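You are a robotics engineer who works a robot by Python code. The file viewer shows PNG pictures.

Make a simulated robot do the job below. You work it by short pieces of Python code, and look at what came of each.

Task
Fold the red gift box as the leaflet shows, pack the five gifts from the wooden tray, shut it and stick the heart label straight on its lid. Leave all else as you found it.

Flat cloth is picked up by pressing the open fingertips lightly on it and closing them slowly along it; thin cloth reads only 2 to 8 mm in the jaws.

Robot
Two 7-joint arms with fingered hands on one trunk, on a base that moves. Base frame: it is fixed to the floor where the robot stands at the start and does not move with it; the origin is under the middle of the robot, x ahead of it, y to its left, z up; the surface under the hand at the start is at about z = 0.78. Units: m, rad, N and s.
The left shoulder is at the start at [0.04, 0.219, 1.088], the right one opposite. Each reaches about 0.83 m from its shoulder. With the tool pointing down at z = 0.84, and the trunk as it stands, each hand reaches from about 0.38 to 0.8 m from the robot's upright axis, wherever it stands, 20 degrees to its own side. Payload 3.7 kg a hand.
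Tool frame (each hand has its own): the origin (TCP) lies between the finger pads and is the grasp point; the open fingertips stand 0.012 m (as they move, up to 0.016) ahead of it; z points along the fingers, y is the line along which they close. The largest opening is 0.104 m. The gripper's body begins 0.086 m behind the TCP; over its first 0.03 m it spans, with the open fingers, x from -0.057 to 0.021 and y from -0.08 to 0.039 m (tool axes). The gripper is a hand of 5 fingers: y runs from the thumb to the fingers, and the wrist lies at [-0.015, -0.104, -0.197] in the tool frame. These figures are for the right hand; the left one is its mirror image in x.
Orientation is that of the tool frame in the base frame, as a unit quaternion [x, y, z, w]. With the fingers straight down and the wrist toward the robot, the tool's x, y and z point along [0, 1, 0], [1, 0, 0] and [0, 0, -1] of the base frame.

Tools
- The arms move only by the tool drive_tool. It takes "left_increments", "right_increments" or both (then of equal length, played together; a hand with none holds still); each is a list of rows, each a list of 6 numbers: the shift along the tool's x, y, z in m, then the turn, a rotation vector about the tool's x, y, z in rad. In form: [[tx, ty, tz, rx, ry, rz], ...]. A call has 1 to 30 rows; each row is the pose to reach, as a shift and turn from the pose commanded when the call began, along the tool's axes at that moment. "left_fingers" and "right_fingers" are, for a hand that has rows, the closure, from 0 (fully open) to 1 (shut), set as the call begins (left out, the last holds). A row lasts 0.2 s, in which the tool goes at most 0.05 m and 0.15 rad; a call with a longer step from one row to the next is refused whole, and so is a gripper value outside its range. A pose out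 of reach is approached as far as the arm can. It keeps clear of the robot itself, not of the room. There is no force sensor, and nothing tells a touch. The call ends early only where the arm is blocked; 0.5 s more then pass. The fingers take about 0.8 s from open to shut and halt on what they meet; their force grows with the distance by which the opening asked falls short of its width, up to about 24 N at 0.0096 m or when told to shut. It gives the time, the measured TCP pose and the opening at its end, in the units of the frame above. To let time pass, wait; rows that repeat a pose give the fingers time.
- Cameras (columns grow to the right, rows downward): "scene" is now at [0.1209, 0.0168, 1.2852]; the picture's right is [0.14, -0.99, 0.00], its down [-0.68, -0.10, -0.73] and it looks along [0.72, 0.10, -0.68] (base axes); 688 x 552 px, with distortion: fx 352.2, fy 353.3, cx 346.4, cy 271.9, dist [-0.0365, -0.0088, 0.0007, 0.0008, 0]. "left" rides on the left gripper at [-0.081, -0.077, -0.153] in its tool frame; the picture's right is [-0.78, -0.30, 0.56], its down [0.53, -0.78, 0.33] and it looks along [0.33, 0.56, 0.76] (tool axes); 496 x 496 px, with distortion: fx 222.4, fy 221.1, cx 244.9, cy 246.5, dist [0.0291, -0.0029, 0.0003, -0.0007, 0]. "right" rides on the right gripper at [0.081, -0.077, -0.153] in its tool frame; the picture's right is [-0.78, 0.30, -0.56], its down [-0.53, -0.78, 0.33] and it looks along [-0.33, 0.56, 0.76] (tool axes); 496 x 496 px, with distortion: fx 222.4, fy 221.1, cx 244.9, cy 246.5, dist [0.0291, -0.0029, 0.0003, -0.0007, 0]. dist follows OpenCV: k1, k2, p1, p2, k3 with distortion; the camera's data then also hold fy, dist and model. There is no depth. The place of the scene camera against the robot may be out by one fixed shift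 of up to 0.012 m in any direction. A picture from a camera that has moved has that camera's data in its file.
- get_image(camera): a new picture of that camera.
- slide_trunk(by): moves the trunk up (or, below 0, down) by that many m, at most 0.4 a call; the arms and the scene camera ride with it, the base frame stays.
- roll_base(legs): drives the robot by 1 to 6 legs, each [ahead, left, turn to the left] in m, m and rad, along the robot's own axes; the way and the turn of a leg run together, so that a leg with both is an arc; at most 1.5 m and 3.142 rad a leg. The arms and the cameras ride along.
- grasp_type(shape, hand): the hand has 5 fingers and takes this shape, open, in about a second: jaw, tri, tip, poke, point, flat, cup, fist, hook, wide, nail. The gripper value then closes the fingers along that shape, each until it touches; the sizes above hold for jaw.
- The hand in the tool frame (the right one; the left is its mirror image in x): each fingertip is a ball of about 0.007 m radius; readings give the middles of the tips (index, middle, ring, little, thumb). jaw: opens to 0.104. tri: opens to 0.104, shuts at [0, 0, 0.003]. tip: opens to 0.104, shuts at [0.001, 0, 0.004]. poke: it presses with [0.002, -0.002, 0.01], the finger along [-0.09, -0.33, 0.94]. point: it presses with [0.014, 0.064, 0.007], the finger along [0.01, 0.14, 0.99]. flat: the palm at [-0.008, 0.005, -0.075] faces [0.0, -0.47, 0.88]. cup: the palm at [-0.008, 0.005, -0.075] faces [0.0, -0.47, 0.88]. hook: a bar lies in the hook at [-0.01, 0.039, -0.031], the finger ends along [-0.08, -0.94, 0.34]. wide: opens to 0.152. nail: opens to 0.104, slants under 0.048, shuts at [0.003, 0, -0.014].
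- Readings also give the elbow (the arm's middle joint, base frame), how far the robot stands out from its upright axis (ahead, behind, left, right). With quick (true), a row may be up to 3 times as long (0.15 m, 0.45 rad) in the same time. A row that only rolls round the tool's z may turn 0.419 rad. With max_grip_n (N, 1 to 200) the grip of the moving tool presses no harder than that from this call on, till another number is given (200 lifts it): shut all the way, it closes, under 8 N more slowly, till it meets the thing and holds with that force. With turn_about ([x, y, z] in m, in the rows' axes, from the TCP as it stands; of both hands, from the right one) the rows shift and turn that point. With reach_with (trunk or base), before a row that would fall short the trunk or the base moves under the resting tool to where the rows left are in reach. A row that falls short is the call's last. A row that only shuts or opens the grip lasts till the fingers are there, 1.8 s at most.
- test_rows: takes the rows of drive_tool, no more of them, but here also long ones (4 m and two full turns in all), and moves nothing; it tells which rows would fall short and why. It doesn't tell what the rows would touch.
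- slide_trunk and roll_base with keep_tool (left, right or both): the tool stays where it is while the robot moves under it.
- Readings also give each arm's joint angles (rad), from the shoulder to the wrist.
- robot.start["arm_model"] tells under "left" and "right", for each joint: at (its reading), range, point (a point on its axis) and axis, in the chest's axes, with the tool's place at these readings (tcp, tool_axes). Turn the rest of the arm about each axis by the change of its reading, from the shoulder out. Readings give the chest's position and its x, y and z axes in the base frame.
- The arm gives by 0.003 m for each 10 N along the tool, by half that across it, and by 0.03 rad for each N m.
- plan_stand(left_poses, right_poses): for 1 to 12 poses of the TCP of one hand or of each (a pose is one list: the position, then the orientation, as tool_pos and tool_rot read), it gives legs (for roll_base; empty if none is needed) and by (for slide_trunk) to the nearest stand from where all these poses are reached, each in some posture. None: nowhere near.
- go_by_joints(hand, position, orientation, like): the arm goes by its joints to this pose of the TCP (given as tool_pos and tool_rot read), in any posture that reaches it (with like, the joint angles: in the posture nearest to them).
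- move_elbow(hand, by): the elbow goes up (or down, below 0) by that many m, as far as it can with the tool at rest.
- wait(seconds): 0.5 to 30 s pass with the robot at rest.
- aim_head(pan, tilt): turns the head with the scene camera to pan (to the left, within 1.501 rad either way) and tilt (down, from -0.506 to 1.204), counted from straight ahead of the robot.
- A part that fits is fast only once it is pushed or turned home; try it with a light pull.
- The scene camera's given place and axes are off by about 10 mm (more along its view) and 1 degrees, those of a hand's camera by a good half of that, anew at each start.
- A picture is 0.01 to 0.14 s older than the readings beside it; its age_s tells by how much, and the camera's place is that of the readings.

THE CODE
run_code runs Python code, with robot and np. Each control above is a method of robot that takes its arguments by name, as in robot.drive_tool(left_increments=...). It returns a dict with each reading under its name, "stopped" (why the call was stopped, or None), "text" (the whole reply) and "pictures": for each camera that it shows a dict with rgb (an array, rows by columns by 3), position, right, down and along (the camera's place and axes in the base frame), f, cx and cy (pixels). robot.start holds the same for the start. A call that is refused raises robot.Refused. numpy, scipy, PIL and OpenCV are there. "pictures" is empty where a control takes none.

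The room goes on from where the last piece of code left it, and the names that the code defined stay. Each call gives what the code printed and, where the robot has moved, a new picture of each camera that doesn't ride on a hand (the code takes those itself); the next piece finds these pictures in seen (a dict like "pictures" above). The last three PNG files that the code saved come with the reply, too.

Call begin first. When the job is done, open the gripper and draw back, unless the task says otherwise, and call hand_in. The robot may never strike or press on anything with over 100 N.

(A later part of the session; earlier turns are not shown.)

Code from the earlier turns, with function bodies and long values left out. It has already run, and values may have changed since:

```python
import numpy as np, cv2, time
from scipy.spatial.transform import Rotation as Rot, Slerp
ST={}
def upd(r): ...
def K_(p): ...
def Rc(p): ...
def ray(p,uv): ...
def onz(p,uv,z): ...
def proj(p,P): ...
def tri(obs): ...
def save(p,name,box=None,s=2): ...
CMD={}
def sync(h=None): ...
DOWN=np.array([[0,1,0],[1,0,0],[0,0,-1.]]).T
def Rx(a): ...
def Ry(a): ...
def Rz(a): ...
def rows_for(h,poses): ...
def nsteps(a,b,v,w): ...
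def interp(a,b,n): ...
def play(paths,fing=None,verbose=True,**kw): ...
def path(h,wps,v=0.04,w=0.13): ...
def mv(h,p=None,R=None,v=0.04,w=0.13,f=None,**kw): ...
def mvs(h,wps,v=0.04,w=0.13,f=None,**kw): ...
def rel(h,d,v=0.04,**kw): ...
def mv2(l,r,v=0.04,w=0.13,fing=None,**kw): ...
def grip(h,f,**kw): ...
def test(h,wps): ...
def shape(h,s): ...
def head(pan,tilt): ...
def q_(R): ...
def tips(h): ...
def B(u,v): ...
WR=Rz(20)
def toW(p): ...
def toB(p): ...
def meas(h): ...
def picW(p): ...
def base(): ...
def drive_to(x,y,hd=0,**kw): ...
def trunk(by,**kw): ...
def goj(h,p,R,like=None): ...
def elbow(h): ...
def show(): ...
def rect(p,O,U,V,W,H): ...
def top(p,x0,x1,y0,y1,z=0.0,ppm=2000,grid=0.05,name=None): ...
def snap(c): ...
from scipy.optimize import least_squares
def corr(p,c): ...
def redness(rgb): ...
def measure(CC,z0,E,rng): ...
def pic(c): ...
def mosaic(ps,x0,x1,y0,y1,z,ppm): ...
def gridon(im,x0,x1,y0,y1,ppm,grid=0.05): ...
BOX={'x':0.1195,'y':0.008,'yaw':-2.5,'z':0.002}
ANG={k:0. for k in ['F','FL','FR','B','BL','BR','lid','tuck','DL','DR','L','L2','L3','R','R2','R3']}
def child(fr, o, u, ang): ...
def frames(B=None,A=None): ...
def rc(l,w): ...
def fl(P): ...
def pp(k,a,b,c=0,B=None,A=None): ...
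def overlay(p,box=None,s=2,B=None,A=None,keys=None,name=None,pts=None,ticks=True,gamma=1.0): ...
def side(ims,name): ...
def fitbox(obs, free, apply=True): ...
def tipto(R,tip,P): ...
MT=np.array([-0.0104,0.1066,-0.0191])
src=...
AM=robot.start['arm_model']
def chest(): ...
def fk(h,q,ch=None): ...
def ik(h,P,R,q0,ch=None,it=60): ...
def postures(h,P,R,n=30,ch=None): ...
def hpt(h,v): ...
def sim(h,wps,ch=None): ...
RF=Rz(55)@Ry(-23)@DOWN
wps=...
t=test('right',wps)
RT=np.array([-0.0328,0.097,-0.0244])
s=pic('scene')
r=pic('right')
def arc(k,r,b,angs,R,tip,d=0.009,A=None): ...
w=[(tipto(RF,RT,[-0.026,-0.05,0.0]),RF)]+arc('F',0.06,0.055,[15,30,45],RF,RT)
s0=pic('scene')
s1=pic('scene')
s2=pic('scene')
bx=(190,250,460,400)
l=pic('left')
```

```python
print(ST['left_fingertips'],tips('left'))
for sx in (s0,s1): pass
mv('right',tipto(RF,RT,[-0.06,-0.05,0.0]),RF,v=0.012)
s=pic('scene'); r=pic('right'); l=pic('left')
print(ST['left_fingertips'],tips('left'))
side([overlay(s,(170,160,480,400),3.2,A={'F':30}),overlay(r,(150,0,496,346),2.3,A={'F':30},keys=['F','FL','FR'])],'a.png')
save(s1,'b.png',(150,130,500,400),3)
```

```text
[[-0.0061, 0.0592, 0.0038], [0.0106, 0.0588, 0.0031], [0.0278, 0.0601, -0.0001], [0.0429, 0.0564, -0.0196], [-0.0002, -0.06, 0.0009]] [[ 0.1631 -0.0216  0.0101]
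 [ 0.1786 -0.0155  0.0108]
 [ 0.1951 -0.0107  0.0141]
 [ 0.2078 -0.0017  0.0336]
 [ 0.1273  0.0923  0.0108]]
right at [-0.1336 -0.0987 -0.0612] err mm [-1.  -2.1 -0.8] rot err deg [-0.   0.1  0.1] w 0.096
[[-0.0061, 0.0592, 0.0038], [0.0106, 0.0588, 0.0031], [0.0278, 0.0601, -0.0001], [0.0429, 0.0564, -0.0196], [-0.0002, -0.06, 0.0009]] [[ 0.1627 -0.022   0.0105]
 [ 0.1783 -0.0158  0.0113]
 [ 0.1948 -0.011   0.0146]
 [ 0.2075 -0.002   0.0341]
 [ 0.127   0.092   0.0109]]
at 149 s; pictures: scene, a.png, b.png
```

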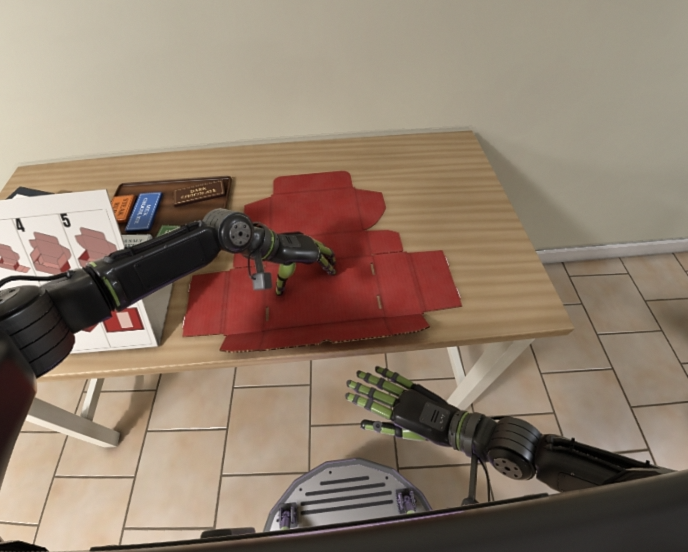

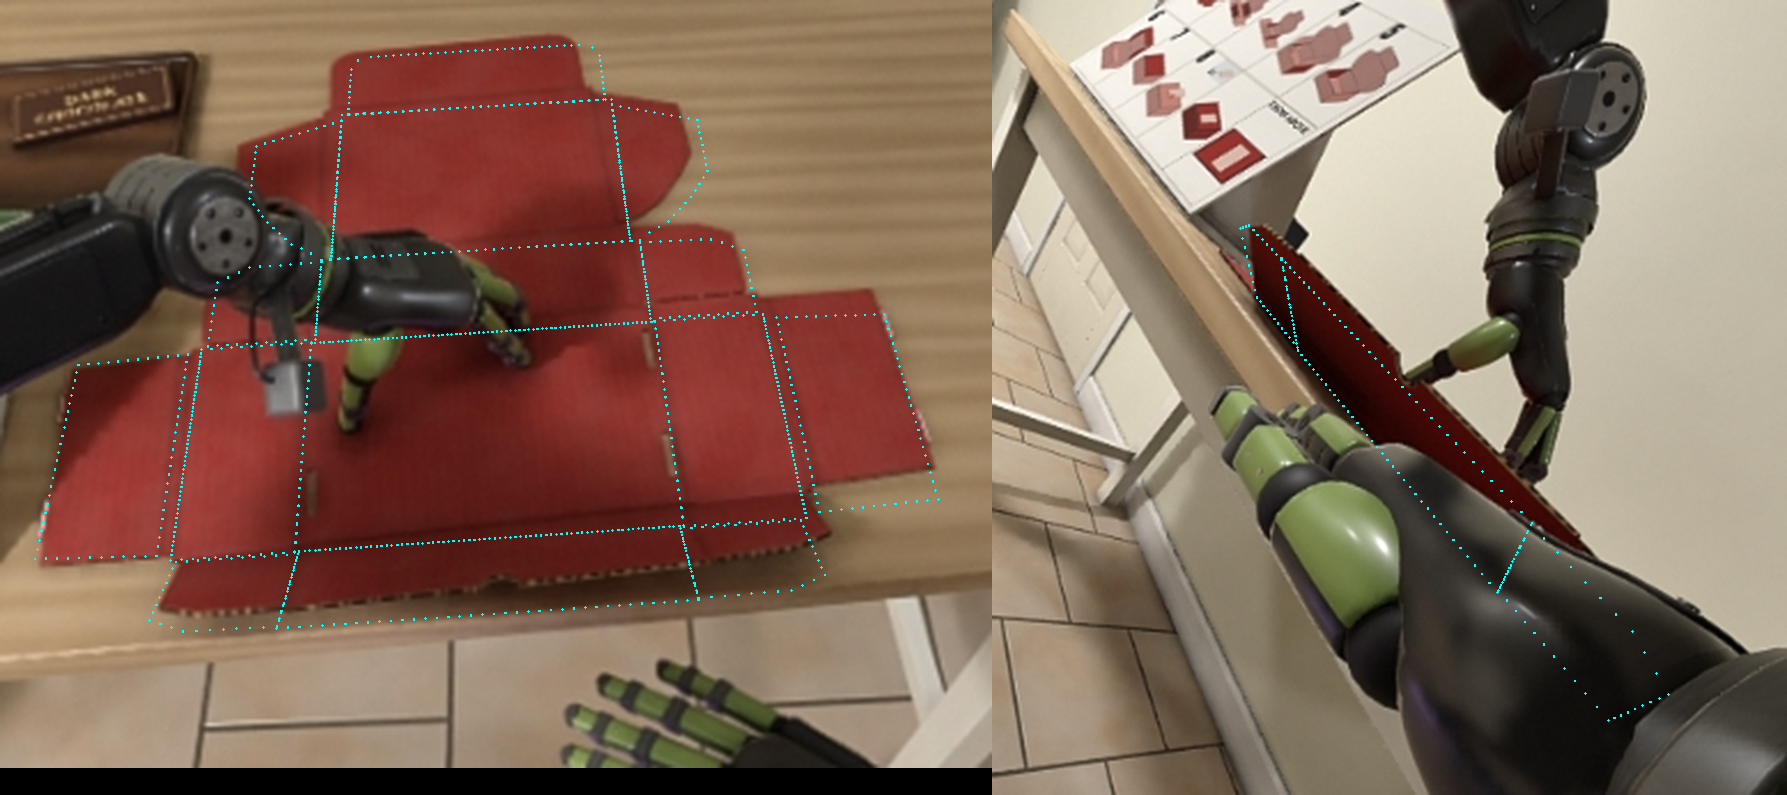

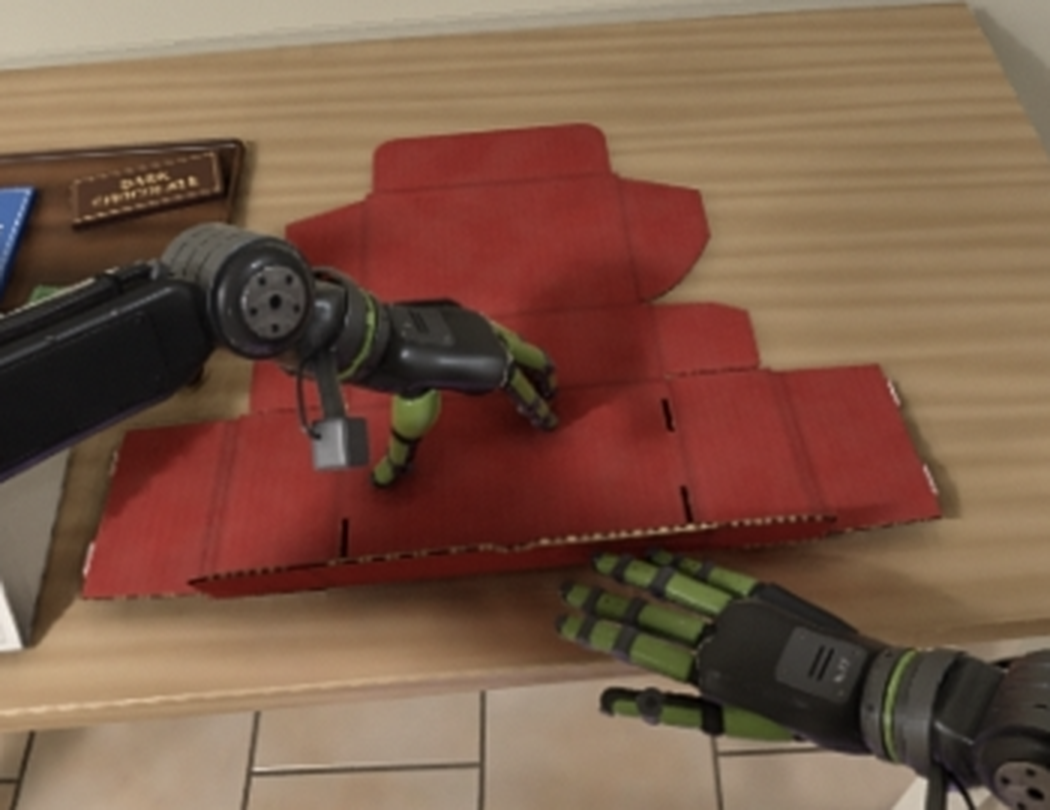

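```python
def U(u,v,box,s,off=0): return ((u-off)/s+box[0]-0.5,v/s+box[1]-0.5)
b=(170,160)
fitbox([(s,'R3',0.075,0.0725,U(873,290,b,3.2)),(s,'R3',0.075,-0.0725,U(933,467,b,3.2)),(s,'L3',0.075,0.0725,U(40,566,b,3.2)),(s,'DR',0.066,0.123,U(677,104,b,3.2)),(s,'F',0.0745,0,U(500,585,b,3.2)),(s,'FR',0.074,-0.06,U(831,536,b,3.2)),(s,'FL',0.074,0.06,U(160,607,b,3.2)),(r,'FL',0.052,0.072,U(1262,228,(150,0),2.3,992))],['x','y','yaw','F'])
b=(150,130); B0=dict(BOX);A0=dict(ANG)
fitbox([(s1,'R3',0.075,0.0725,U(880,365,b,3)),(s1,'R3',0.075,-0.0725,U(942,517,b,3)),(s1,'L3',0.075,0.0725,U(83,598,b,3)),(s1,'L3',0.075,-0.0725,U(126,431,b,3)),(s1,'F',0.0745,0,U(503,547,b,3)),(s1,'FR',0.074,-0.06,U(836,519,b,3)),(s1,'FL',0.074,0.06,U(188,582,b,3))],['z','pitch','roll','F'],apply=False)
```

```text
{'x': 0.1293, 'y': 0.0072, 'yaw': 0.26, 'F': 35.2176} res px [-0.3 -0.4  0.4 -0.2  0.2 -0.7  0.3  0.5 -0.1  0.3 -0.5 -0.2 -0.1  1.   0.6 -0.3]
{'z': 0.0133, 'pitch': 7.5489, 'roll': 0.8249, 'F': 61.9159} res px [-1.1 -0.5 -0.1 -1.  -0.1  0.6 -0.2  0.4  5.2 -0.3  0.7 -0.4  0.7  0.1]
at 149 s; pictures: none, as the robot has not moved
```

```python
def settle(h,n=2,tol=0.0012):
    # correct the offset between my commanded pose and the measured one (free air only)
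    for i in range(n):
        want=CMD[h]; p,R=meas(h)
        if np.linalg.norm(p-want[0])<tol and np.linalg.norm(Rot.from_matrix(R@want[1].T).as_rotvec())<0.006: return
        sync(h); play({h:[want]},verbose=False)
def st(h):
    p,R=meas(h); print(' ',h,'err',np.round((p-CMD[h][0])*1000,1),np.round(np.degrees(Rot.from_matrix(R@CMD[h][1].T).as_rotvec()),1),'tips z',np.round(tips(h)[:,2]*1000,1))
rel('left',[0,0,0.015])
RL=Rz(-88)@DOWN
mv('left',[0.112,0.015,0.028],RL); settle('left'); st('left')
mv('left',[0.112,0.015,0.007],RL,v=0.008); st('left'); print(ST['left_fingertips']); show()
RF=Rz(35)@Ry(-23)@DOWN
mv('right',tipto(RF,RT,[-0.04,-0.015,0.02]),RF); settle('right')
for a in [40,60,80,100,115]:
    mvs('right',arc('F',0.06,0.022,[a-10,a],RF,RT,d=0.009),v=0.012,verbose=False); print(a); st('right'); st('left'); print(ST['right_fingertips'][1:4])
    if tips('left')[4,2]>0.018: break
s1=pic('scene'); l1=pic('left')
side([overlay(s1,(170,200,480,400),3,A={'F':a},keys=['F','FL','FR','L3','R3']),overlay(l1,None,1.5,A={'F':a},keys=['F','FL','FR','base'])],'a.png')
```

```text
left at [0.1475 0.0395 0.0232] err mm [ 2.5 -0.5 -0.8] rot err deg [ 0.1  0.1 -0. ] w 0.0987
left at [0.1144 0.0119 0.0273] err mm [ 2.4 -3.1 -0.7] rot err deg [0.4 0.1 0. ] w 0.0987
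  left err [-0.2  1.3 -2.1] [-0.1 -0.2  0. ] tips z [22.2 23.  26.3 45.8 24.8]
left at [0.1107 0.016  0.0129] err mm [-1.3  1.   5.9] rot err deg [-1.  -0.6  0. ] w 0.0975
  left err [-1.3  1.   5.9] [-1.  -0.6  0. ] tips z [10.1 11.1 14.4 34.  10.9]
[[-0.0061, 0.0592, 0.0038], [0.0103, 0.0591, 0.003], [0.0278, 0.0601, -0.0001], [0.0429, 0.0564, -0.0196], [-0.0002, -0.06, 0.0009]]
left [0.1107 0.016  0.0129] J [1.007, 0.389, -1.412, 1.206, 1.648, -0.864, -0.969] elb [-0.0808  0.3189  0.2858] jaw 0.0975
right [-0.134  -0.0984 -0.0608] J [-0.229, 0.859, -0.859, 1.918, 0.642, -0.065, -0.297] elb [-0.3736 -0.4493  0.2298] flat 0.096
base [-0.3784 -0.0004 -0.1757] chest [-0.3775 -0.0013  0.4441]
right at [-0.1265 -0.0363 -0.0409] err mm [-2.3 -2.5 -0.5] rot err deg [-0.2 -0.   0.2] w 0.096
40
  right err [ 0.5 -0.7 -1. ] [0.3 0.4 0.2] tips z [32.3 26.9 29.6 34.9 39. ]
  left err [-1.   1.4  6.5] [-1.1 -0.6 -0.1] tips z [10.8 10.6 15.1 34.7 10.2]
[[-0.0106, 0.1033, -0.0159], [-0.0313, 0.0958, -0.0222], [-0.0555, 0.0758, -0.0366]]
60
  right err [ 0.9 -1.  -3.2] [0.1 0.8 0.2] tips z [45.4 39.9 41.  48.2 52.4]
  left err [0.  1.6 5.5] [-1.1 -0.6 -0.1] tips z [ 9.8  9.9 14.1 33.7  9.4]
[[-0.0106, 0.1033, -0.0159], [-0.032, 0.0956, -0.0204], [-0.0555, 0.0758, -0.0366]]
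80
  right err [ 0.1 -1.5 -2.1] [0.2 0.6 0.4] tips z [56.7 51.3 56.4 59.5 63.7]
  left err [0.2 0.9 5.9] [-1.2 -0.9  0.3] tips z [10.3 10.4 14.7 34.3 10.5]
[[-0.0106, 0.1033, -0.0159], [-0.0322, 0.097, -0.0242], [-0.0555, 0.0758, -0.0366]]
100
  right err [ 1.5  0.2 -1.8] [ 0.3 -0.1  0.4] tips z [61.  55.8 64.2 63.8 67.3]
  left err [ 0.9 -0.   5.3] [-1.1 -0.9  0.6] tips z [ 9.5  9.4 14.  33.6  9.7]
[[-0.0106, 0.1033, -0.0159], [-0.0327, 0.0998, -0.0266], [-0.0555, 0.0758, -0.0366]]
115
  right err [ 3.  -1.1 -1.3] [ 0.4 -0.2  0.5] tips z [59.2 54.  59.6 61.9 65.4]
  left err [2.3 0.4 6.3] [-1.2 -0.9  0.6] tips z [10.7 11.1 15.1 34.7  9.9]
[[-0.0106, 0.1033, -0.0159], [-0.0311, 0.0976, -0.0246], [-0.0555, 0.0758, -0.0366]]
at 162 s; pictures: scene, a.png
```

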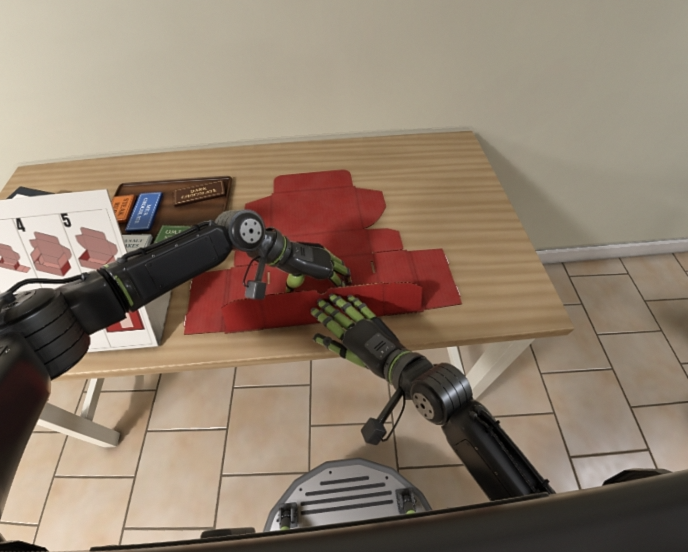

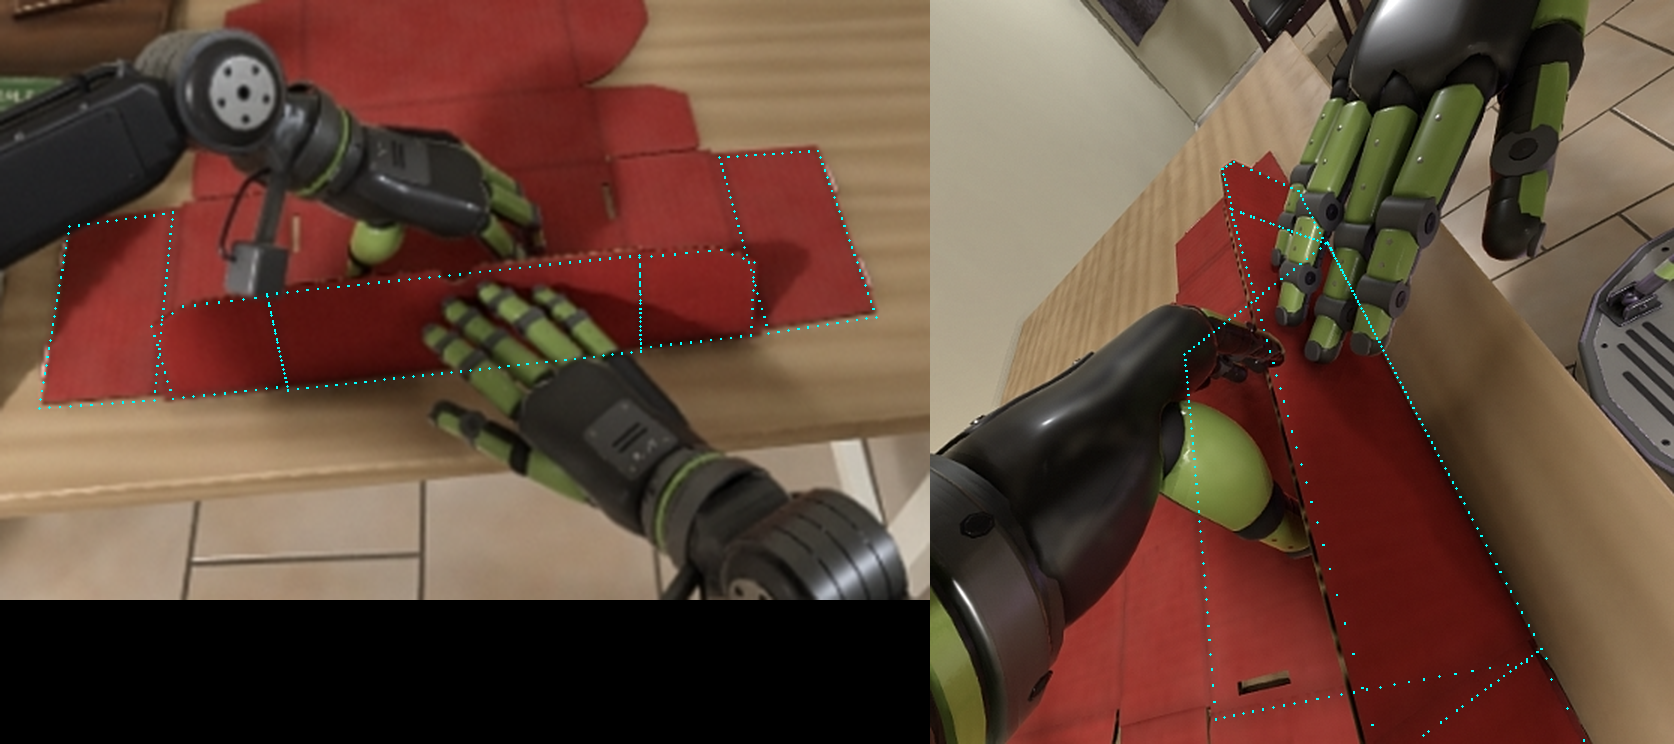

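```python
fitbox([(l1,'F',0.0745,-0.116,U(1358,706,(0,0),1.5,930))],['F'],apply=False)
mvs('right',arc('F',0.06,0.022,[100,80,60,45],RF,RT,d=0.009),v=0.012,verbose=False)
l2=pic('left'); s2=pic('scene'); robot.wait(seconds=10); l3=pic('left'); s3=pic('scene')
side([overlay(l2,(200,0,496,496),1.6,A={'F':90},keys=['F','FL','FR','base']),overlay(l3,(200,0,496,496),1.6,A={'F':90},keys=['F','FL','FR','base']),overlay(s3,(170,200,480,400),3,A={'F':90},keys=['F','FL','FR','L3','R3'])],'a.png')
```

```text
{'F': 172.3437} res px [-9.3 -8.8]
at 177 s; pictures: scene, a.png
```

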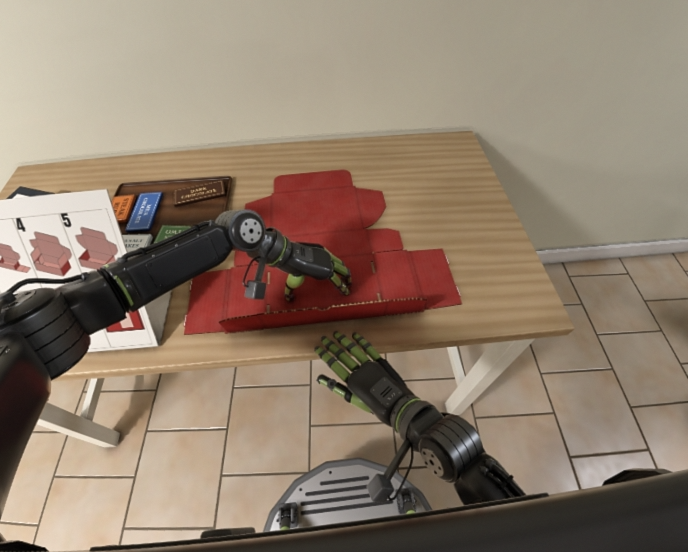

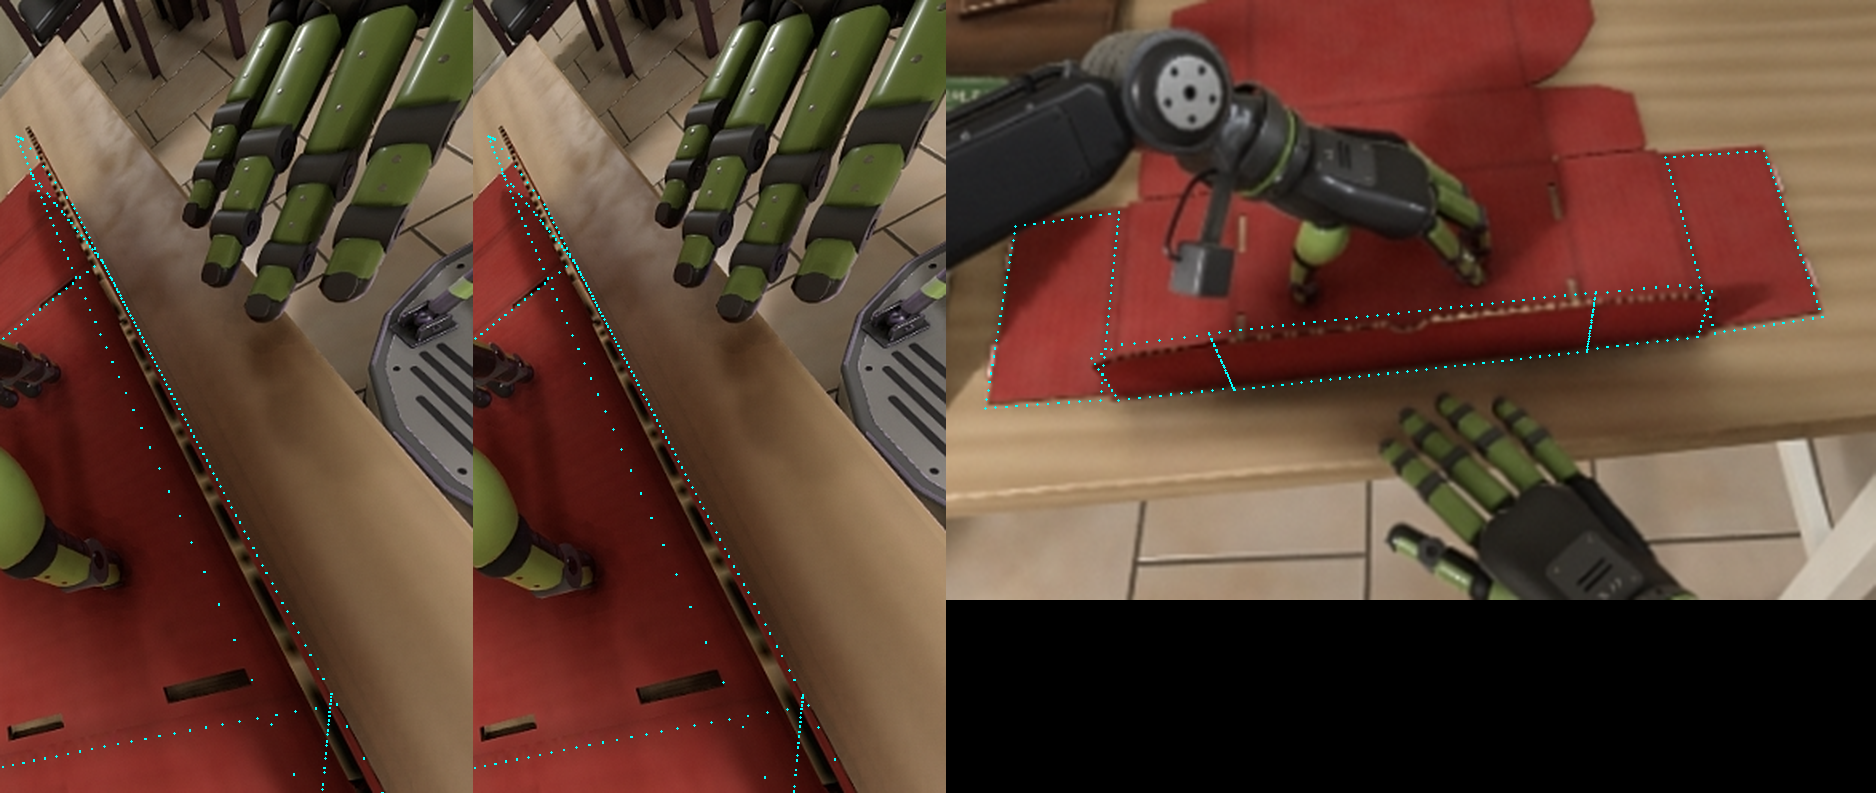

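```python
src=r'''
def fitbox(obs,free,apply=True):
    # obs: (picture, panel, a, b, (u,v)) for a point; (picture, panel, (a1,b1), (a2,b2), (u,v)) for a point on an edge
    isB=lambda k:k in ('x','y','z','yaw','pitch','roll')
    def mk(x):
        B=dict(BOX);A=dict(ANG)
        for k,v in zip(free,x): (B if isB(k) else A)[k]=float(v)
        return B,A
    def res(x):
        B,A=mk(x); F=frames(B,A); out=[]
        for p,k,a,b,uv in obs:
            O,ex,ey,n=F[k]
            if np.isscalar(a): out+=list(proj(p,O+a*ex+b*ey)-np.array(uv))
            else:
                P1=O+a[0]*ex+a[1]*ey-p['position'];P2=O+b[0]*ex+b[1]*ey-p['position']; N=np.cross(P1,P2); out.append(p['f']*ray(p,uv)[0]@N/np.linalg.norm(N))
        return np.array(out)
    x0=[BOX.get(k,0.) if isB(k) else ANG[k] for k in free]
    s=least_squares(res,x0,x_scale=[0.001 if k in ('x','y','z') else 1 for k in free]); B,A=mk(s.x)
    print({k:round(float(v),4) for k,v in zip(free,s.x)},'res px',np.round(s.fun,1))
    if apply: BOX.update(B);ANG.update(A)
def arc(k,r,b,angs,R,tip,d=0.009,A=None):
    return [(tipto(R,tip,pp(k,r,b,-d,A={**(A or {}),k:a})),R) for a in angs]
'''
open('/workdir/h6.py','w').write(src); exec(src)
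FT=((0.0745,-0.1),(0.0745,0.1))
ANG['F']=110; fitbox([(l1,'F',*FT,U(1336,645,(0,0),1.5,930))],['F'],apply=False)
ANG['F']=85; fitbox([(l2,'F',*FT,U(293,655,(200,0),1.6))],['F'])
rel('left',[0,0,0.014],verbose=False); mv('left',[0.132,0.015,0.021],verbose=False); mv('left',[0.132,0.015,0.007],v=0.008); 
mvs('right',arc('F',0.06,0.022,[60,75,90,100,110,118,125],RF,RT,d=0.009),v=0.012); l1=pic('left')
mvs('right',arc('F',0.06,0.022,[110,95,80,60,45],RF,RT,d=0.009),v=0.015); l2=pic('left'); s=pic('scene')
side([overlay(l1,(200,0,496,496),1.6,A={'F':128},keys=['F','FL','FR','base']),overlay(l2,(200,0,496,496),1.6,A={'F':90},keys=['F','FL','FR','base']),overlay(s,(170,200,480,400),3,A={'F':90},keys=['F','FL','FR','L3','R3'])],'a.png')
```

```text
{'F': 120.6346} res px [-0.]
{'F': 83.1793} res px [-0.]
left at [0.133 0.017 0.013] err mm [1. 2. 6.] rot err deg [-1.1 -0.6  0. ] w 0.0992
right at [-0.0039 -0.0322 -0.0047] err mm [ 2.3  1.6 -0.7] rot err deg [ 0.4 -0.2  0.3] w 0.096
right at [-0.0813 -0.0332 -0.0233] err mm [ 0.8  1.  -1. ] rot err deg [0.3 0.4 0.2] w 0.096
at 187 s; pictures: scene, a.png
```

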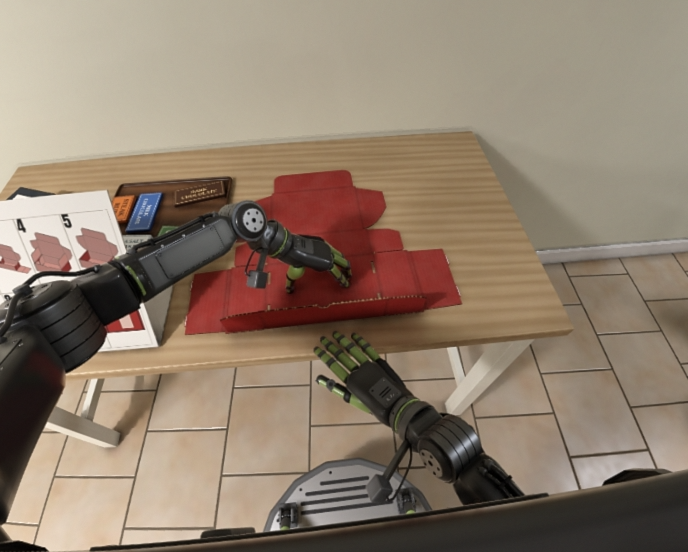

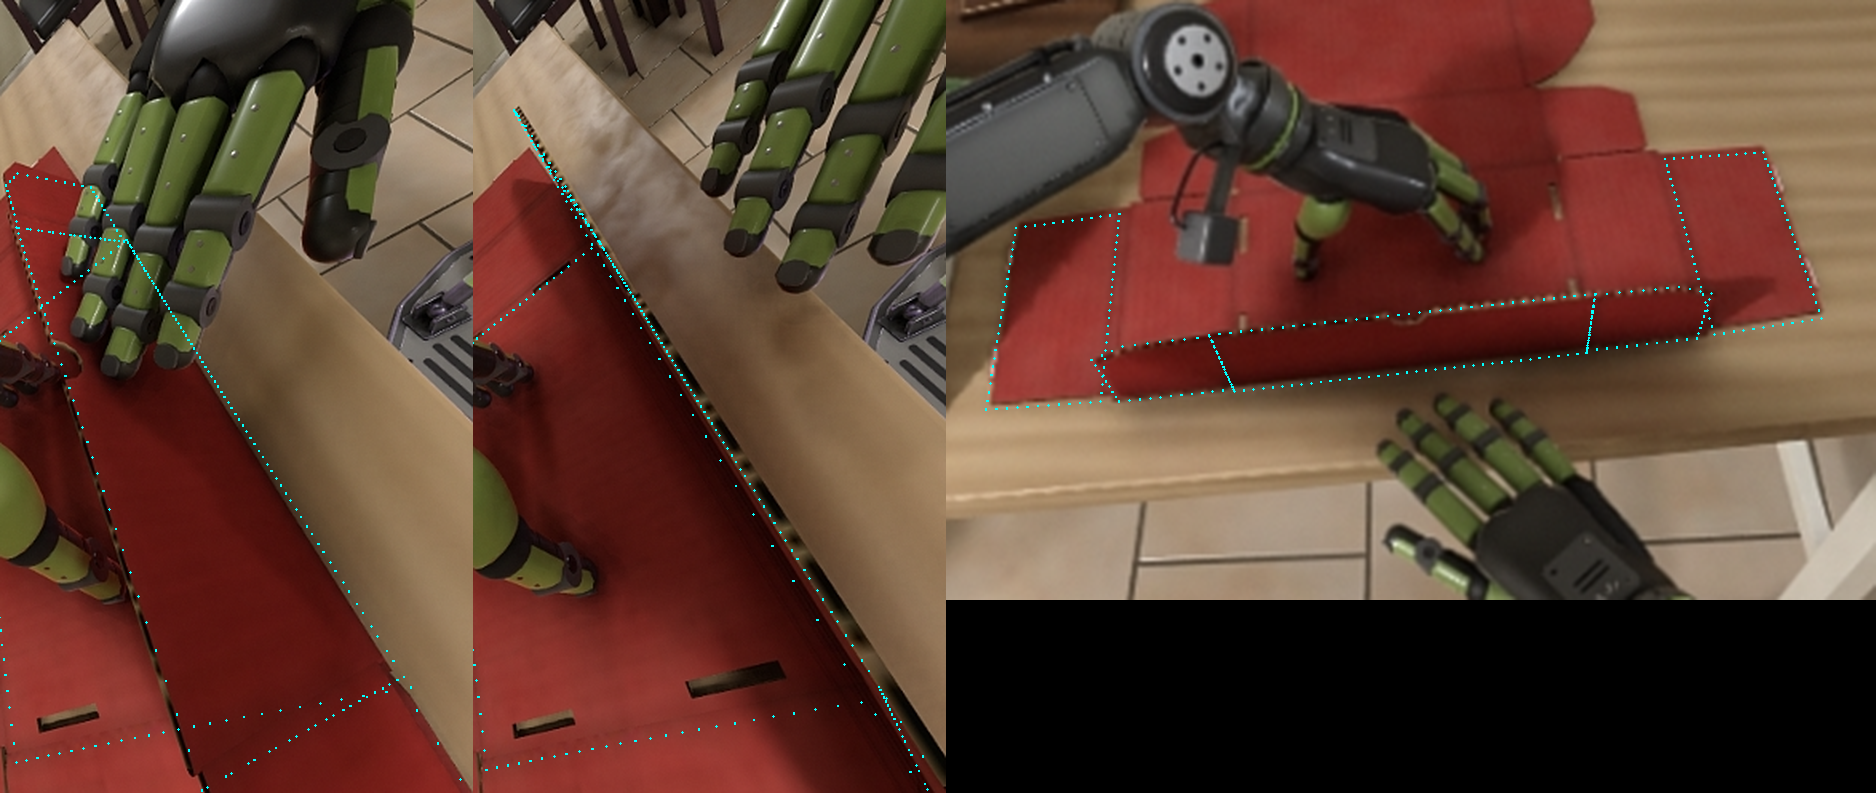

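```python
ANG['F']=89
AH=np.array([0,0.79,0.61]);AH/=np.linalg.norm(AH); MH=np.array([0,-AH[2],AH[1]])
def flatR(along,palm):
    a=np.array(along,float);a/=np.linalg.norm(a); m=np.array(palm,float); m-=a*(a@m); m/=np.linalg.norm(m)
    return np.array([a,m,np.cross(a,m)]).T@np.array([AH,MH,np.cross(AH,MH)])
def backpose(th,r,b,psi,phi,B=None,d=0.009):
    O,ex,ey,n=frames(B,{'B':th})['B']; ps,ph=np.radians([psi,phi])
    a=np.cos(ph)*(np.cos(ps)*ey+np.sin(ps)*ex)+np.sin(ph)*n; R=flatR(a,n)
    return tipto(R,MT,O+r*ex+b*ey-d*n),R
Bq=dict(BOX); Bq['y']=-0.40; Bq['yaw']=0
for bx,by,cz in [(-0.34,-0.4,0.44),(-0.34,-0.4,0.3),(-0.34,-0.5,0.25)]:
    ch=(np.array([bx,by,cz]),np.eye(3)); print(bx,by,cz)
    for th,psi in [(0,30),(0,15),(45,15),(90,0),(128,-10)]:
        P,R=backpose(th,0.105,-0.09 if th==0 else -0.06,psi,12,Bq)
        o=postures('right',P,R,16,ch)
        print(' ',th,psi,len(o),[(round(m,2),np.round(q,1).tolist(),np.round(e,2).tolist()) for m,q,e in o[:2]])
```

```text
-0.34 -0.4 0.44
  0 30 0 []
  0 15 0 []
  45 15 0 []
  90 0 0 []
  128 -10 5 [(np.float64(0.36), [0.7, 0.5, -0.6, 0.9, 1.8, -1.7, -0.8], [-0.11, -0.75, 0.22]), (np.float64(0.35), [0.7, 0.5, -0.6, 0.9, 1.8, -1.7, -0.8], [-0.11, -0.75, 0.22])]
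-0.34 -0.4 0.3
  0 30 0 []
  0 15 0 []
  45 15 0 []
  90 0 0 []
  128 -10 5 [(np.float64(0.35), [0.8, 0.6, -0.6, 1.3, 2.0, -1.7, -0.4], [-0.1, -0.79, 0.12]), (np.float64(0.29), [0.7, 0.6, -0.5, 1.3, 1.9, -1.7, -0.3], [-0.1, -0.78, 0.11])]
-0.34 -0.5 0.25
  0 30 11 [(np.float64(0.66), [1.1, 0.4, -1.9, 0.8, -2.1, -1.2, 0.4], [-0.03, -0.82, 0.11]), (np.float64(0.54), [1.1, 0.4, -2.0, 0.8, -1.9, -1.3, 0.4], [-0.03, -0.81, 0.11])]
  0 15 0 []
  45 15 0 []
  90 0 7 [(np.float64(0.16), [1.5, 0.2, -2.3, 0.4, -2.6, -1.8, -0.4], [0.01, -0.76, 0.2]), (np.float64(0.15), [1.5, 0.2, -2.4, 0.4, 0.6, 1.9, 2.7], [0.01, -0.76, 0.21])]
  128 -10 7 [(np.float64(0.5), [0.9, 0.5, -0.7, 1.4, 1.9, -1.5, -0.1], [-0.07, -0.85, 0.08]), (np.float64(0.28), [0.8, 0.3, -0.4, 1.4, 1.7, -1.7, -0.1], [-0.07, -0.8, 0.04])]
at 187 s; pictures: none, as the robot has not moved
```

```python
Bq=dict(BOX); Bq.update(x=0.058,y=-0.06,yaw=-90)
for bx,by,cz in [(-0.52,-0.06,0.44),(-0.52,-0.06,0.3),(-0.58,-0.06,0.3)]:
    ch=(np.array([bx,by,cz]),np.eye(3)); print(bx,by,cz)
    for th,psi in [(0,0),(45,0),(90,0),(128,0)]:
        P,R=backpose(th,0.105,-0.085 if th==0 else -0.05,psi,12,Bq)
        o=postures('right',P,R,16,ch)
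        print(' ',th,psi,len(o),[(float(round(m,2)),np.round(q,1).tolist(),np.round(e,2).tolist()) for m,q,e in o[:3:2]])
    o=postures('left',[0.03,0.005,0.015],Rz(-90)@Ry(-25)@DOWN,16,ch); print(' L',len(o),[(float(round(m,2)),np.round(q,1).tolist(),np.round(e,2).tolist()) for m,q,e in o[:3:2]])
```

```text
-0.52 -0.06 0.44
  0 0 10 [(0.29, [0.4, 0.4, -1.6, 1.0, 1.6, 1.7, 2.5], [-0.37, -0.39, 0.16]), (0.25, [0.4, 0.4, -1.7, 1.0, -1.5, -1.8, -0.6], [-0.36, -0.39, 0.17])]
  45 0 7 [(0.68, [0.6, 0.7, -1.7, 1.5, 1.5, 1.3, 1.6], [-0.34, -0.46, 0.22]), (0.27, [0.9, 0.5, -2.3, 1.5, -1.3, -1.7, -1.5], [-0.26, -0.43, 0.26])]
  90 0 12 [(0.7, [0.6, 0.7, -1.7, 1.8, 1.9, 0.9, 0.5], [-0.33, -0.47, 0.23]), (0.43, [1.0, 0.6, -2.1, 1.8, -1.1, -1.2, -2.5], [-0.26, -0.45, 0.28])]
  128 0 9 [(0.69, [0.2, 0.4, -1.0, 1.8, -0.8, -0.7, 2.2], [-0.42, -0.39, 0.15]), (0.07, [-0.3, -0.3, -0.2, 1.8, -2.8, 0.4, -2.9], [-0.55, -0.18, 0.15])]
 L 12 [(0.48, [1.0, 0.3, -1.3, 0.5, -0.7, 1.2, 1.3], [-0.22, 0.23, 0.28]), (0.48, [0.8, 0.1, -0.4, 0.5, -1.6, 1.4, 1.4], [-0.23, 0.2, 0.24])]
-0.52 -0.06 0.3
  0 0 11 [(0.72, [-0.2, 0.5, -0.7, 1.8, -2.1, -1.0, -0.8], [-0.51, -0.41, 0.01]), (0.39, [0.5, 0.7, -1.6, 1.8, 1.6, 1.6, 2.1], [-0.36, -0.48, 0.08])]
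  45 0 13 [(0.49, [-0.2, 0.3, -0.3, 2.0, 0.2, 0.2, 2.3], [-0.54, -0.36, -0.0]), (0.49, [1.1, 0.8, -2.1, 2.0, -1.3, -1.4, -1.8], [-0.29, -0.51, 0.18])]
  90 0 12 [(0.27, [0.8, 0.8, -1.6, 2.2, 2.3, 1.0, 0.1], [-0.31, -0.5, 0.15]), (0.19, [1.2, 0.8, -1.9, 2.2, -0.8, -1.1, -2.8], [-0.27, -0.49, 0.2])]
  128 0 6 [(0.06, [0.9, 0.6, -1.6, 2.2, 2.8, 1.3, -0.7], [-0.26, -0.43, 0.13]), (0.05, [-0.2, -0.4, -0.4, 2.2, -0.0, -0.8, 0.6], [-0.53, -0.17, 0.01])]
 L 11 [(0.69, [0.9, 0.4, -0.7, 1.1, -1.3, 1.3, 1.8], [-0.23, 0.27, 0.13]), (0.57, [0.8, 0.3, -0.5, 1.1, 1.6, -1.4, -1.3], [-0.24, 0.25, 0.11])]
-0.58 -0.06 0.3
  0 0 11 [(0.56, [-0.1, 0.3, -0.5, 1.6, 0.9, 0.8, 2.4], [-0.55, -0.37, -0.0]), (0.5, [0.6, 0.7, -1.6, 1.6, 1.6, 1.5, 2.2], [-0.4, -0.46, 0.08])]
  45 0 13 [(0.66, [0.8, 0.8, -1.6, 1.9, 1.8, 1.1, 1.4], [-0.38, -0.5, 0.14]), (0.66, [0.9, 0.8, -1.8, 1.9, -1.3, -1.2, -1.7], [-0.36, -0.5, 0.16])]
  90 0 12 [(0.45, [0.9, 0.8, -1.5, 2.1, 2.4, 0.8, 0.2], [-0.35, -0.49, 0.15]), (0.34, [1.5, 0.6, -2.2, 2.1, -0.7, -1.2, -2.5], [-0.28, -0.46, 0.27])]
  128 0 6 [(0.49, [0.6, 0.5, -1.1, 2.0, -0.3, -1.0, 2.0], [-0.37, -0.4, 0.06]), (0.06, [-0.0, -0.3, -0.3, 2.0, 0.0, -0.8, 0.6], [-0.52, -0.17, 0.0])]
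 L 11 [(0.4, [1.1, 0.2, -0.5, 0.4, 1.6, -1.5, -1.6], [-0.25, 0.2, 0.18]), (0.4, [1.1, 0.2, -0.6, 0.4, 1.7, -1.5, -1.6], [-0.25, 0.2, 0.19])]
at 187 s; pictures: none, as the robot has not moved
```

```python
mvs('right',[(tipto(RF,RT,[-0.06,-0.1,0.06]),RF),([-0.08,-0.42,0.10],Rz(30)@DOWN)])
mv('left',[0.13,0.015,0.12],Rz(-70)@DOWN)
mv('left',[0.052,0.0,0.12],Rz(0)@DOWN,f=0.55); settle('left'); show()
mv('left',[0.052,0.0,0.035],v=0.015)
l=pic('left'); s=pic('scene')
side([overlay(s,(170,200,480,400),3,pts=tips('left'),keys=['F','base']),overlay(l,None,1.5,keys=['F','base'])],'a.png'); print(tips('left'))
```

```text
right at [-0.0752 -0.4209  0.0948] err mm [ 4.8 -0.9 -5.2] rot err deg [0.  0.4 0.5] w 0.096
left at [0.1295 0.0152 0.121 ] err mm [-0.5  0.2  1. ] rot err deg [-0.  -0.5 -0.1] w 0.1041
left at [0.0512 0.0021 0.1193] err mm [-0.8  2.1 -0.7] rot err deg [-0.4 -0.3 -0. ] w 0.0466
left [ 0.0517 -0.0012  0.1206] J [1.033, 0.34, -1.442, 1.963, 0.431, -1.667, 1.477] elb [-0.0739  0.3051  0.2897] jaw 0.0466
right [-0.0763 -0.4206  0.0959] J [-0.995, 1.086, 0.691, 2.039, 1.499, -0.81, -0.546] elb [-0.4459 -0.5071  0.3609] flat 0.096
base [-0.3783 -0.0005 -0.1757] chest [-0.3773 -0.0018  0.4444]
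left at [0.0527 0.0005 0.0365] err mm [0.7 0.5 1.5] rot err deg [ 0.3  0.2 -0. ] w 0.0466
[[ 0.0825 -0.005   0.0322]
 [ 0.0826  0.0124  0.0328]
 [ 0.0839  0.0274  0.0362]
 [ 0.0849  0.0435  0.0492]
 [ 0.0211 -0.0002  0.034 ]]
at 200 s; pictures: scene, a.png
```

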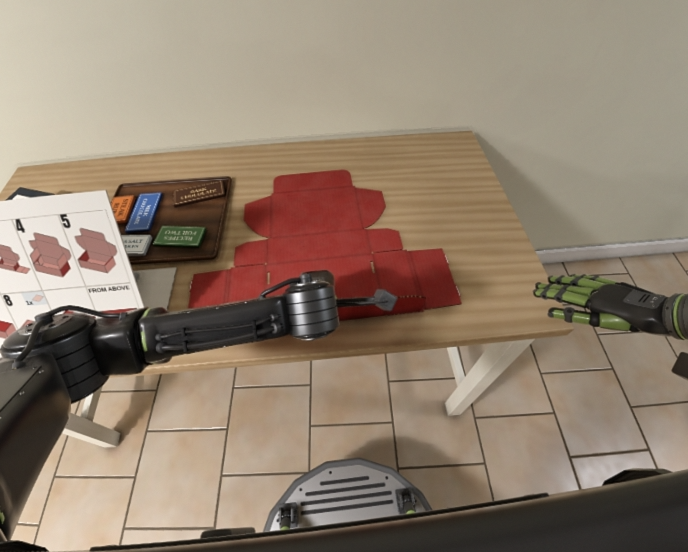

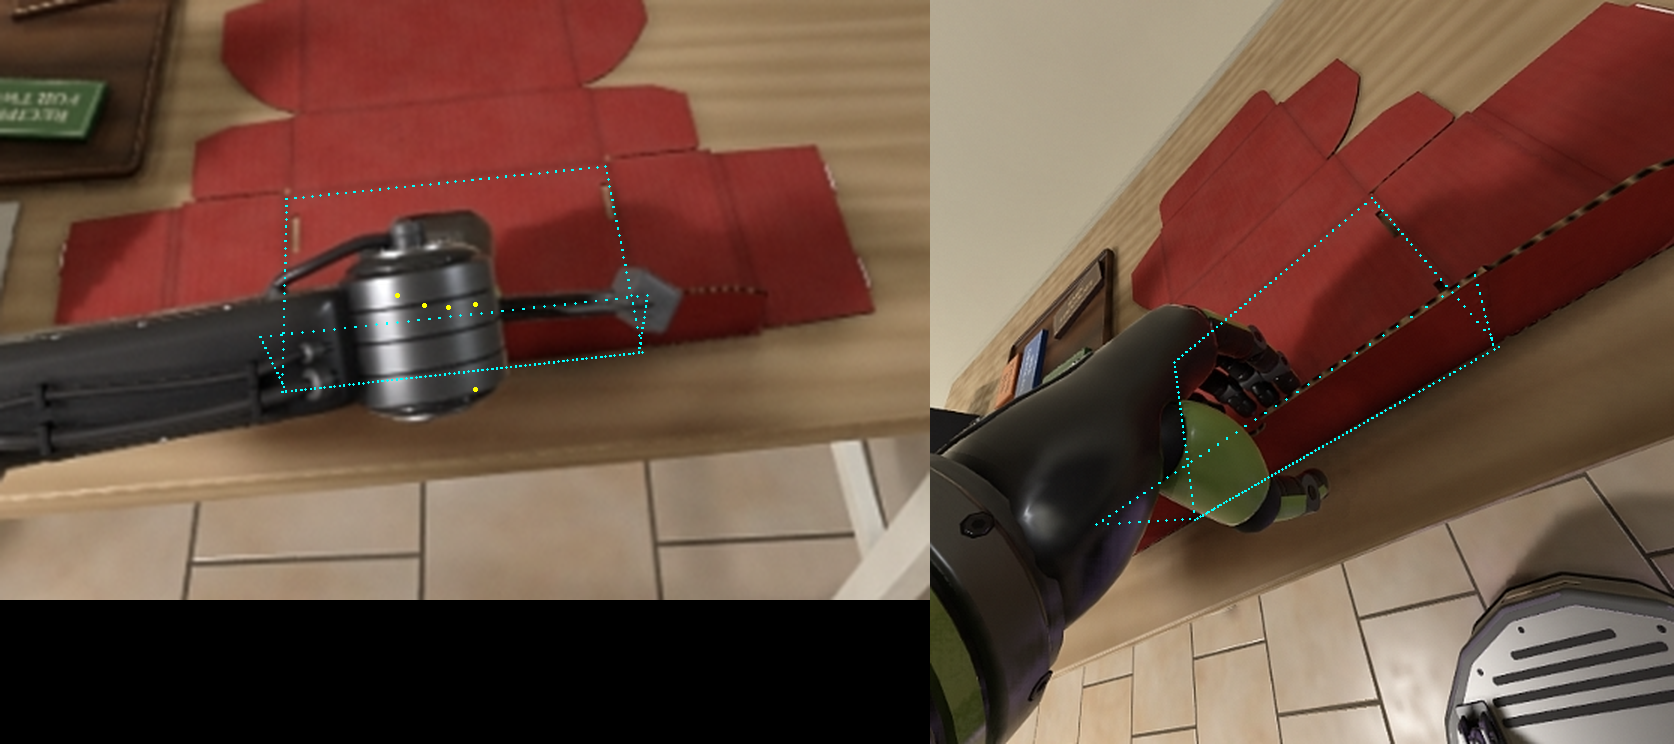

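```python
grip('left',1,max_grip_n=15); print(ST['left_fingertips'])
def boxT(B): return np.array([B['x'],B['y'],B['z']]),Rz(B['yaw'])
def carry(h,poses,v=0.012,w=0.04,**kw):
    o,Rb=boxT(BOX); p,R=CMD[h]; pl=Rb.T@(p-o); Rl=Rb.T@R; cur=np.array([BOX['x'],BOX['y'],BOX['yaw'],0.]); wps=[]
    for t in poses:
        t=np.array(list(t)+[0.]*(4-len(t))); n=max(1,int(abs(t[2]-cur[2])/5))
        for i in range(1,n+1):
            c=cur+(t-cur)*i/n; wps.append((np.array([c[0],c[1],BOX['z']+c[3]])+Rz(c[2])@pl,Rz(c[2])@Rl))
        cur=t
    r=mvs(h,wps,v=v,w=w,**kw); BOX.update(x=float(cur[0]),y=float(cur[1]),yaw=float(cur[2])); return r
carry('left',[(0.125,-0.07,0),(0.10,-0.08,-45)])
s=pic('scene'); overlay(s,(100,130,600,450),2.5,name='a.png'); show()
```

```text
left at [0.0526 0.0004 0.0363] err mm [0.6 0.4 1.3] rot err deg [ 0.3  0.1 -0.4] w 0.0013
[[-0.0048, 0.0042, 0.002], [0.0118, 0.0053, 0.0041], [0.0287, 0.0044, 0.0014], [0.0429, 0.0037, -0.0128], [-0.0002, -0.0089, 0.0016]]
left at [ 0.0422 -0.0303  0.0357] err mm [ 1.8 -0.1  0.7] rot err deg [-0.2 -0.   0.2] w 0.0
left [ 0.0422 -0.0303  0.0357] J [1.079, 0.438, -1.695, 1.789, 0.557, -0.88, 0.874] elb [-0.077   0.3331  0.3058] jaw 0.0
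right [-0.0766 -0.4206  0.096 ] J [-0.993, 1.086, 0.686, 2.037, 1.499, -0.805, -0.55] elb [-0.4434 -0.5059  0.3592] flat 0.096
base [-0.3783 -0.0005 -0.1757] chest [-0.3772 -0.0027  0.446 ]
at 210 s; pictures: scene, a.png
```

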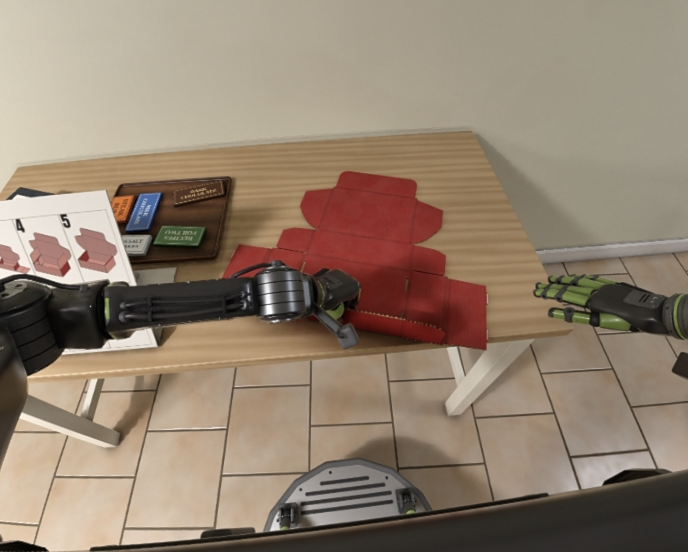

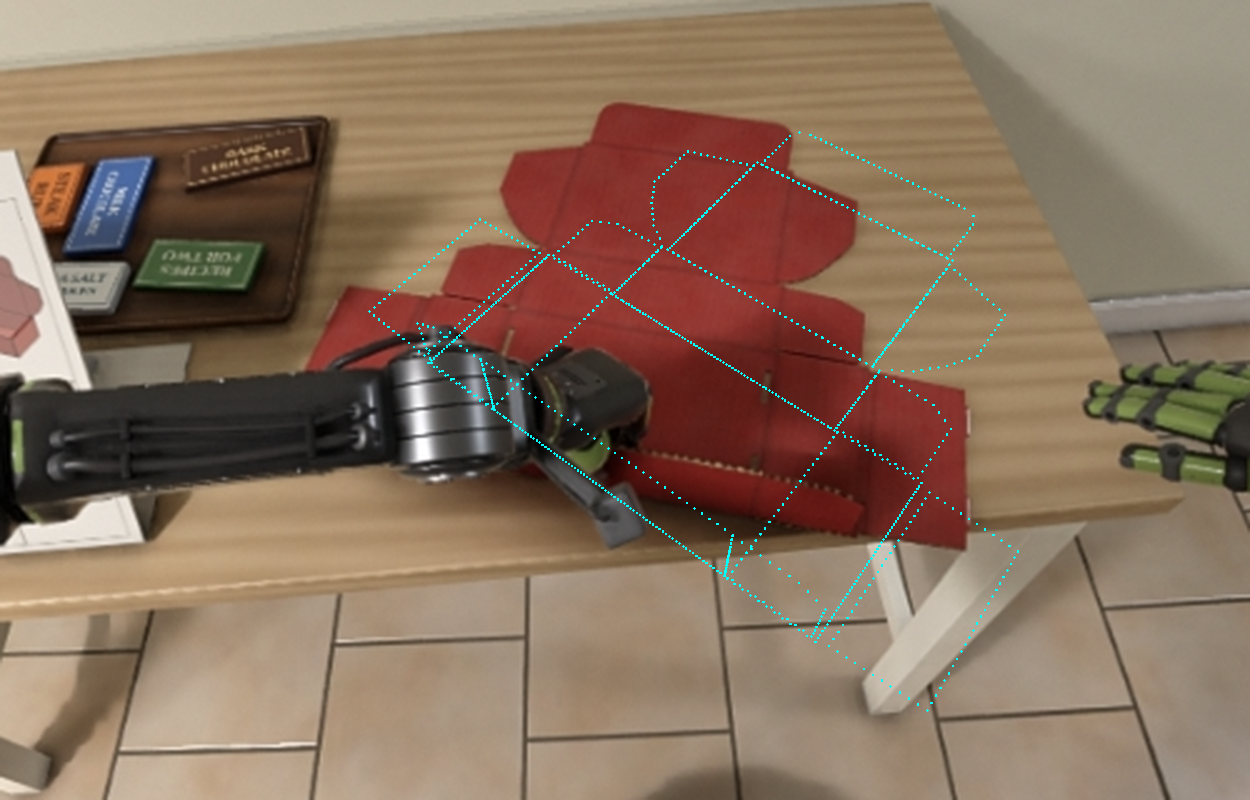

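```python
b=(100,130); BOX.update(yaw=-21)
fitbox([(s,'R3',0.075,0.0725,U(966,390,b,2.5)),(s,'R3',0.075,-0.0725,U(966,549,b,2.5)),(s,'L3',0.075,-0.0725,U(349,287,b,2.5)),(s,'DL',0.066,-0.123,U(514,153,b,2.5)),(s,'DR',0.066,0.123,U(857,203,b,2.5))],['x','y','yaw'])
def inbox(P): o,Rb=boxT(BOX); return Rb.T@(np.array(P)-o)
print(inbox(meas('left')[0]),ST['left_fingertips'])
grip('left',1,max_grip_n=200)
mv('left',[0.05,0.0,0.035],Rz(-80)@DOWN,v=0.01,w=0.04)
s=pic('scene'); BOX.update(x=0.09,y=-0.07,yaw=-58); overlay(s,(100,130,600,480),2.5,name='a.png'); show(); print(ST['left_fingertips'])
```

```text
{'x': 0.1197, 'y': -0.0502, 'yaw': -18.806} res px [-0.3 -0.   0.2 -0.  -0.5 -0.2  0.8  0.5 -0.2 -0.2]
[-0.0798 -0.0061  0.0337] [[-0.0057, 0.0077, 0.0035], [0.0113, 0.0014, 0.0034], [0.0268, -0.0006, -0.0004], [0.0422, 0.0023, -0.0121], [0.0003, -0.0089, 0.0026]]
left at [ 0.0422 -0.0302  0.0356] err mm [1.8 0.  0.6] rot err deg [-0.1 -0.1  0.5] w 0.0
left at [ 0.0513 -0.0014  0.0353] err mm [ 1.3 -1.4  0.3] rot err deg [-0.1 -0.2  0.3] w 0.0
left [ 0.0513 -0.0014  0.0353] J [1.365, 0.459, -1.99, 1.611, 1.534, -0.44, -0.295] elb [-0.0514  0.3442  0.378 ] jaw 0.0
right [-0.0764 -0.4205  0.096 ] J [-0.995, 1.084, 0.693, 2.039, 1.501, -0.81, -0.548] elb [-0.4471 -0.5031  0.3564] flat 0.096
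base [-0.3783 -0.0005 -0.1757] chest [-0.3767 -0.0027  0.4432]
[[-0.0063, 0.006, 0.0048], [0.0112, 0.0016, 0.0025], [0.0269, -0.0008, -0.0023], [0.0422, 0.0023, -0.0121], [0.0015, -0.0074, 0.0028]]
at 215 s; pictures: scene, a.png
```

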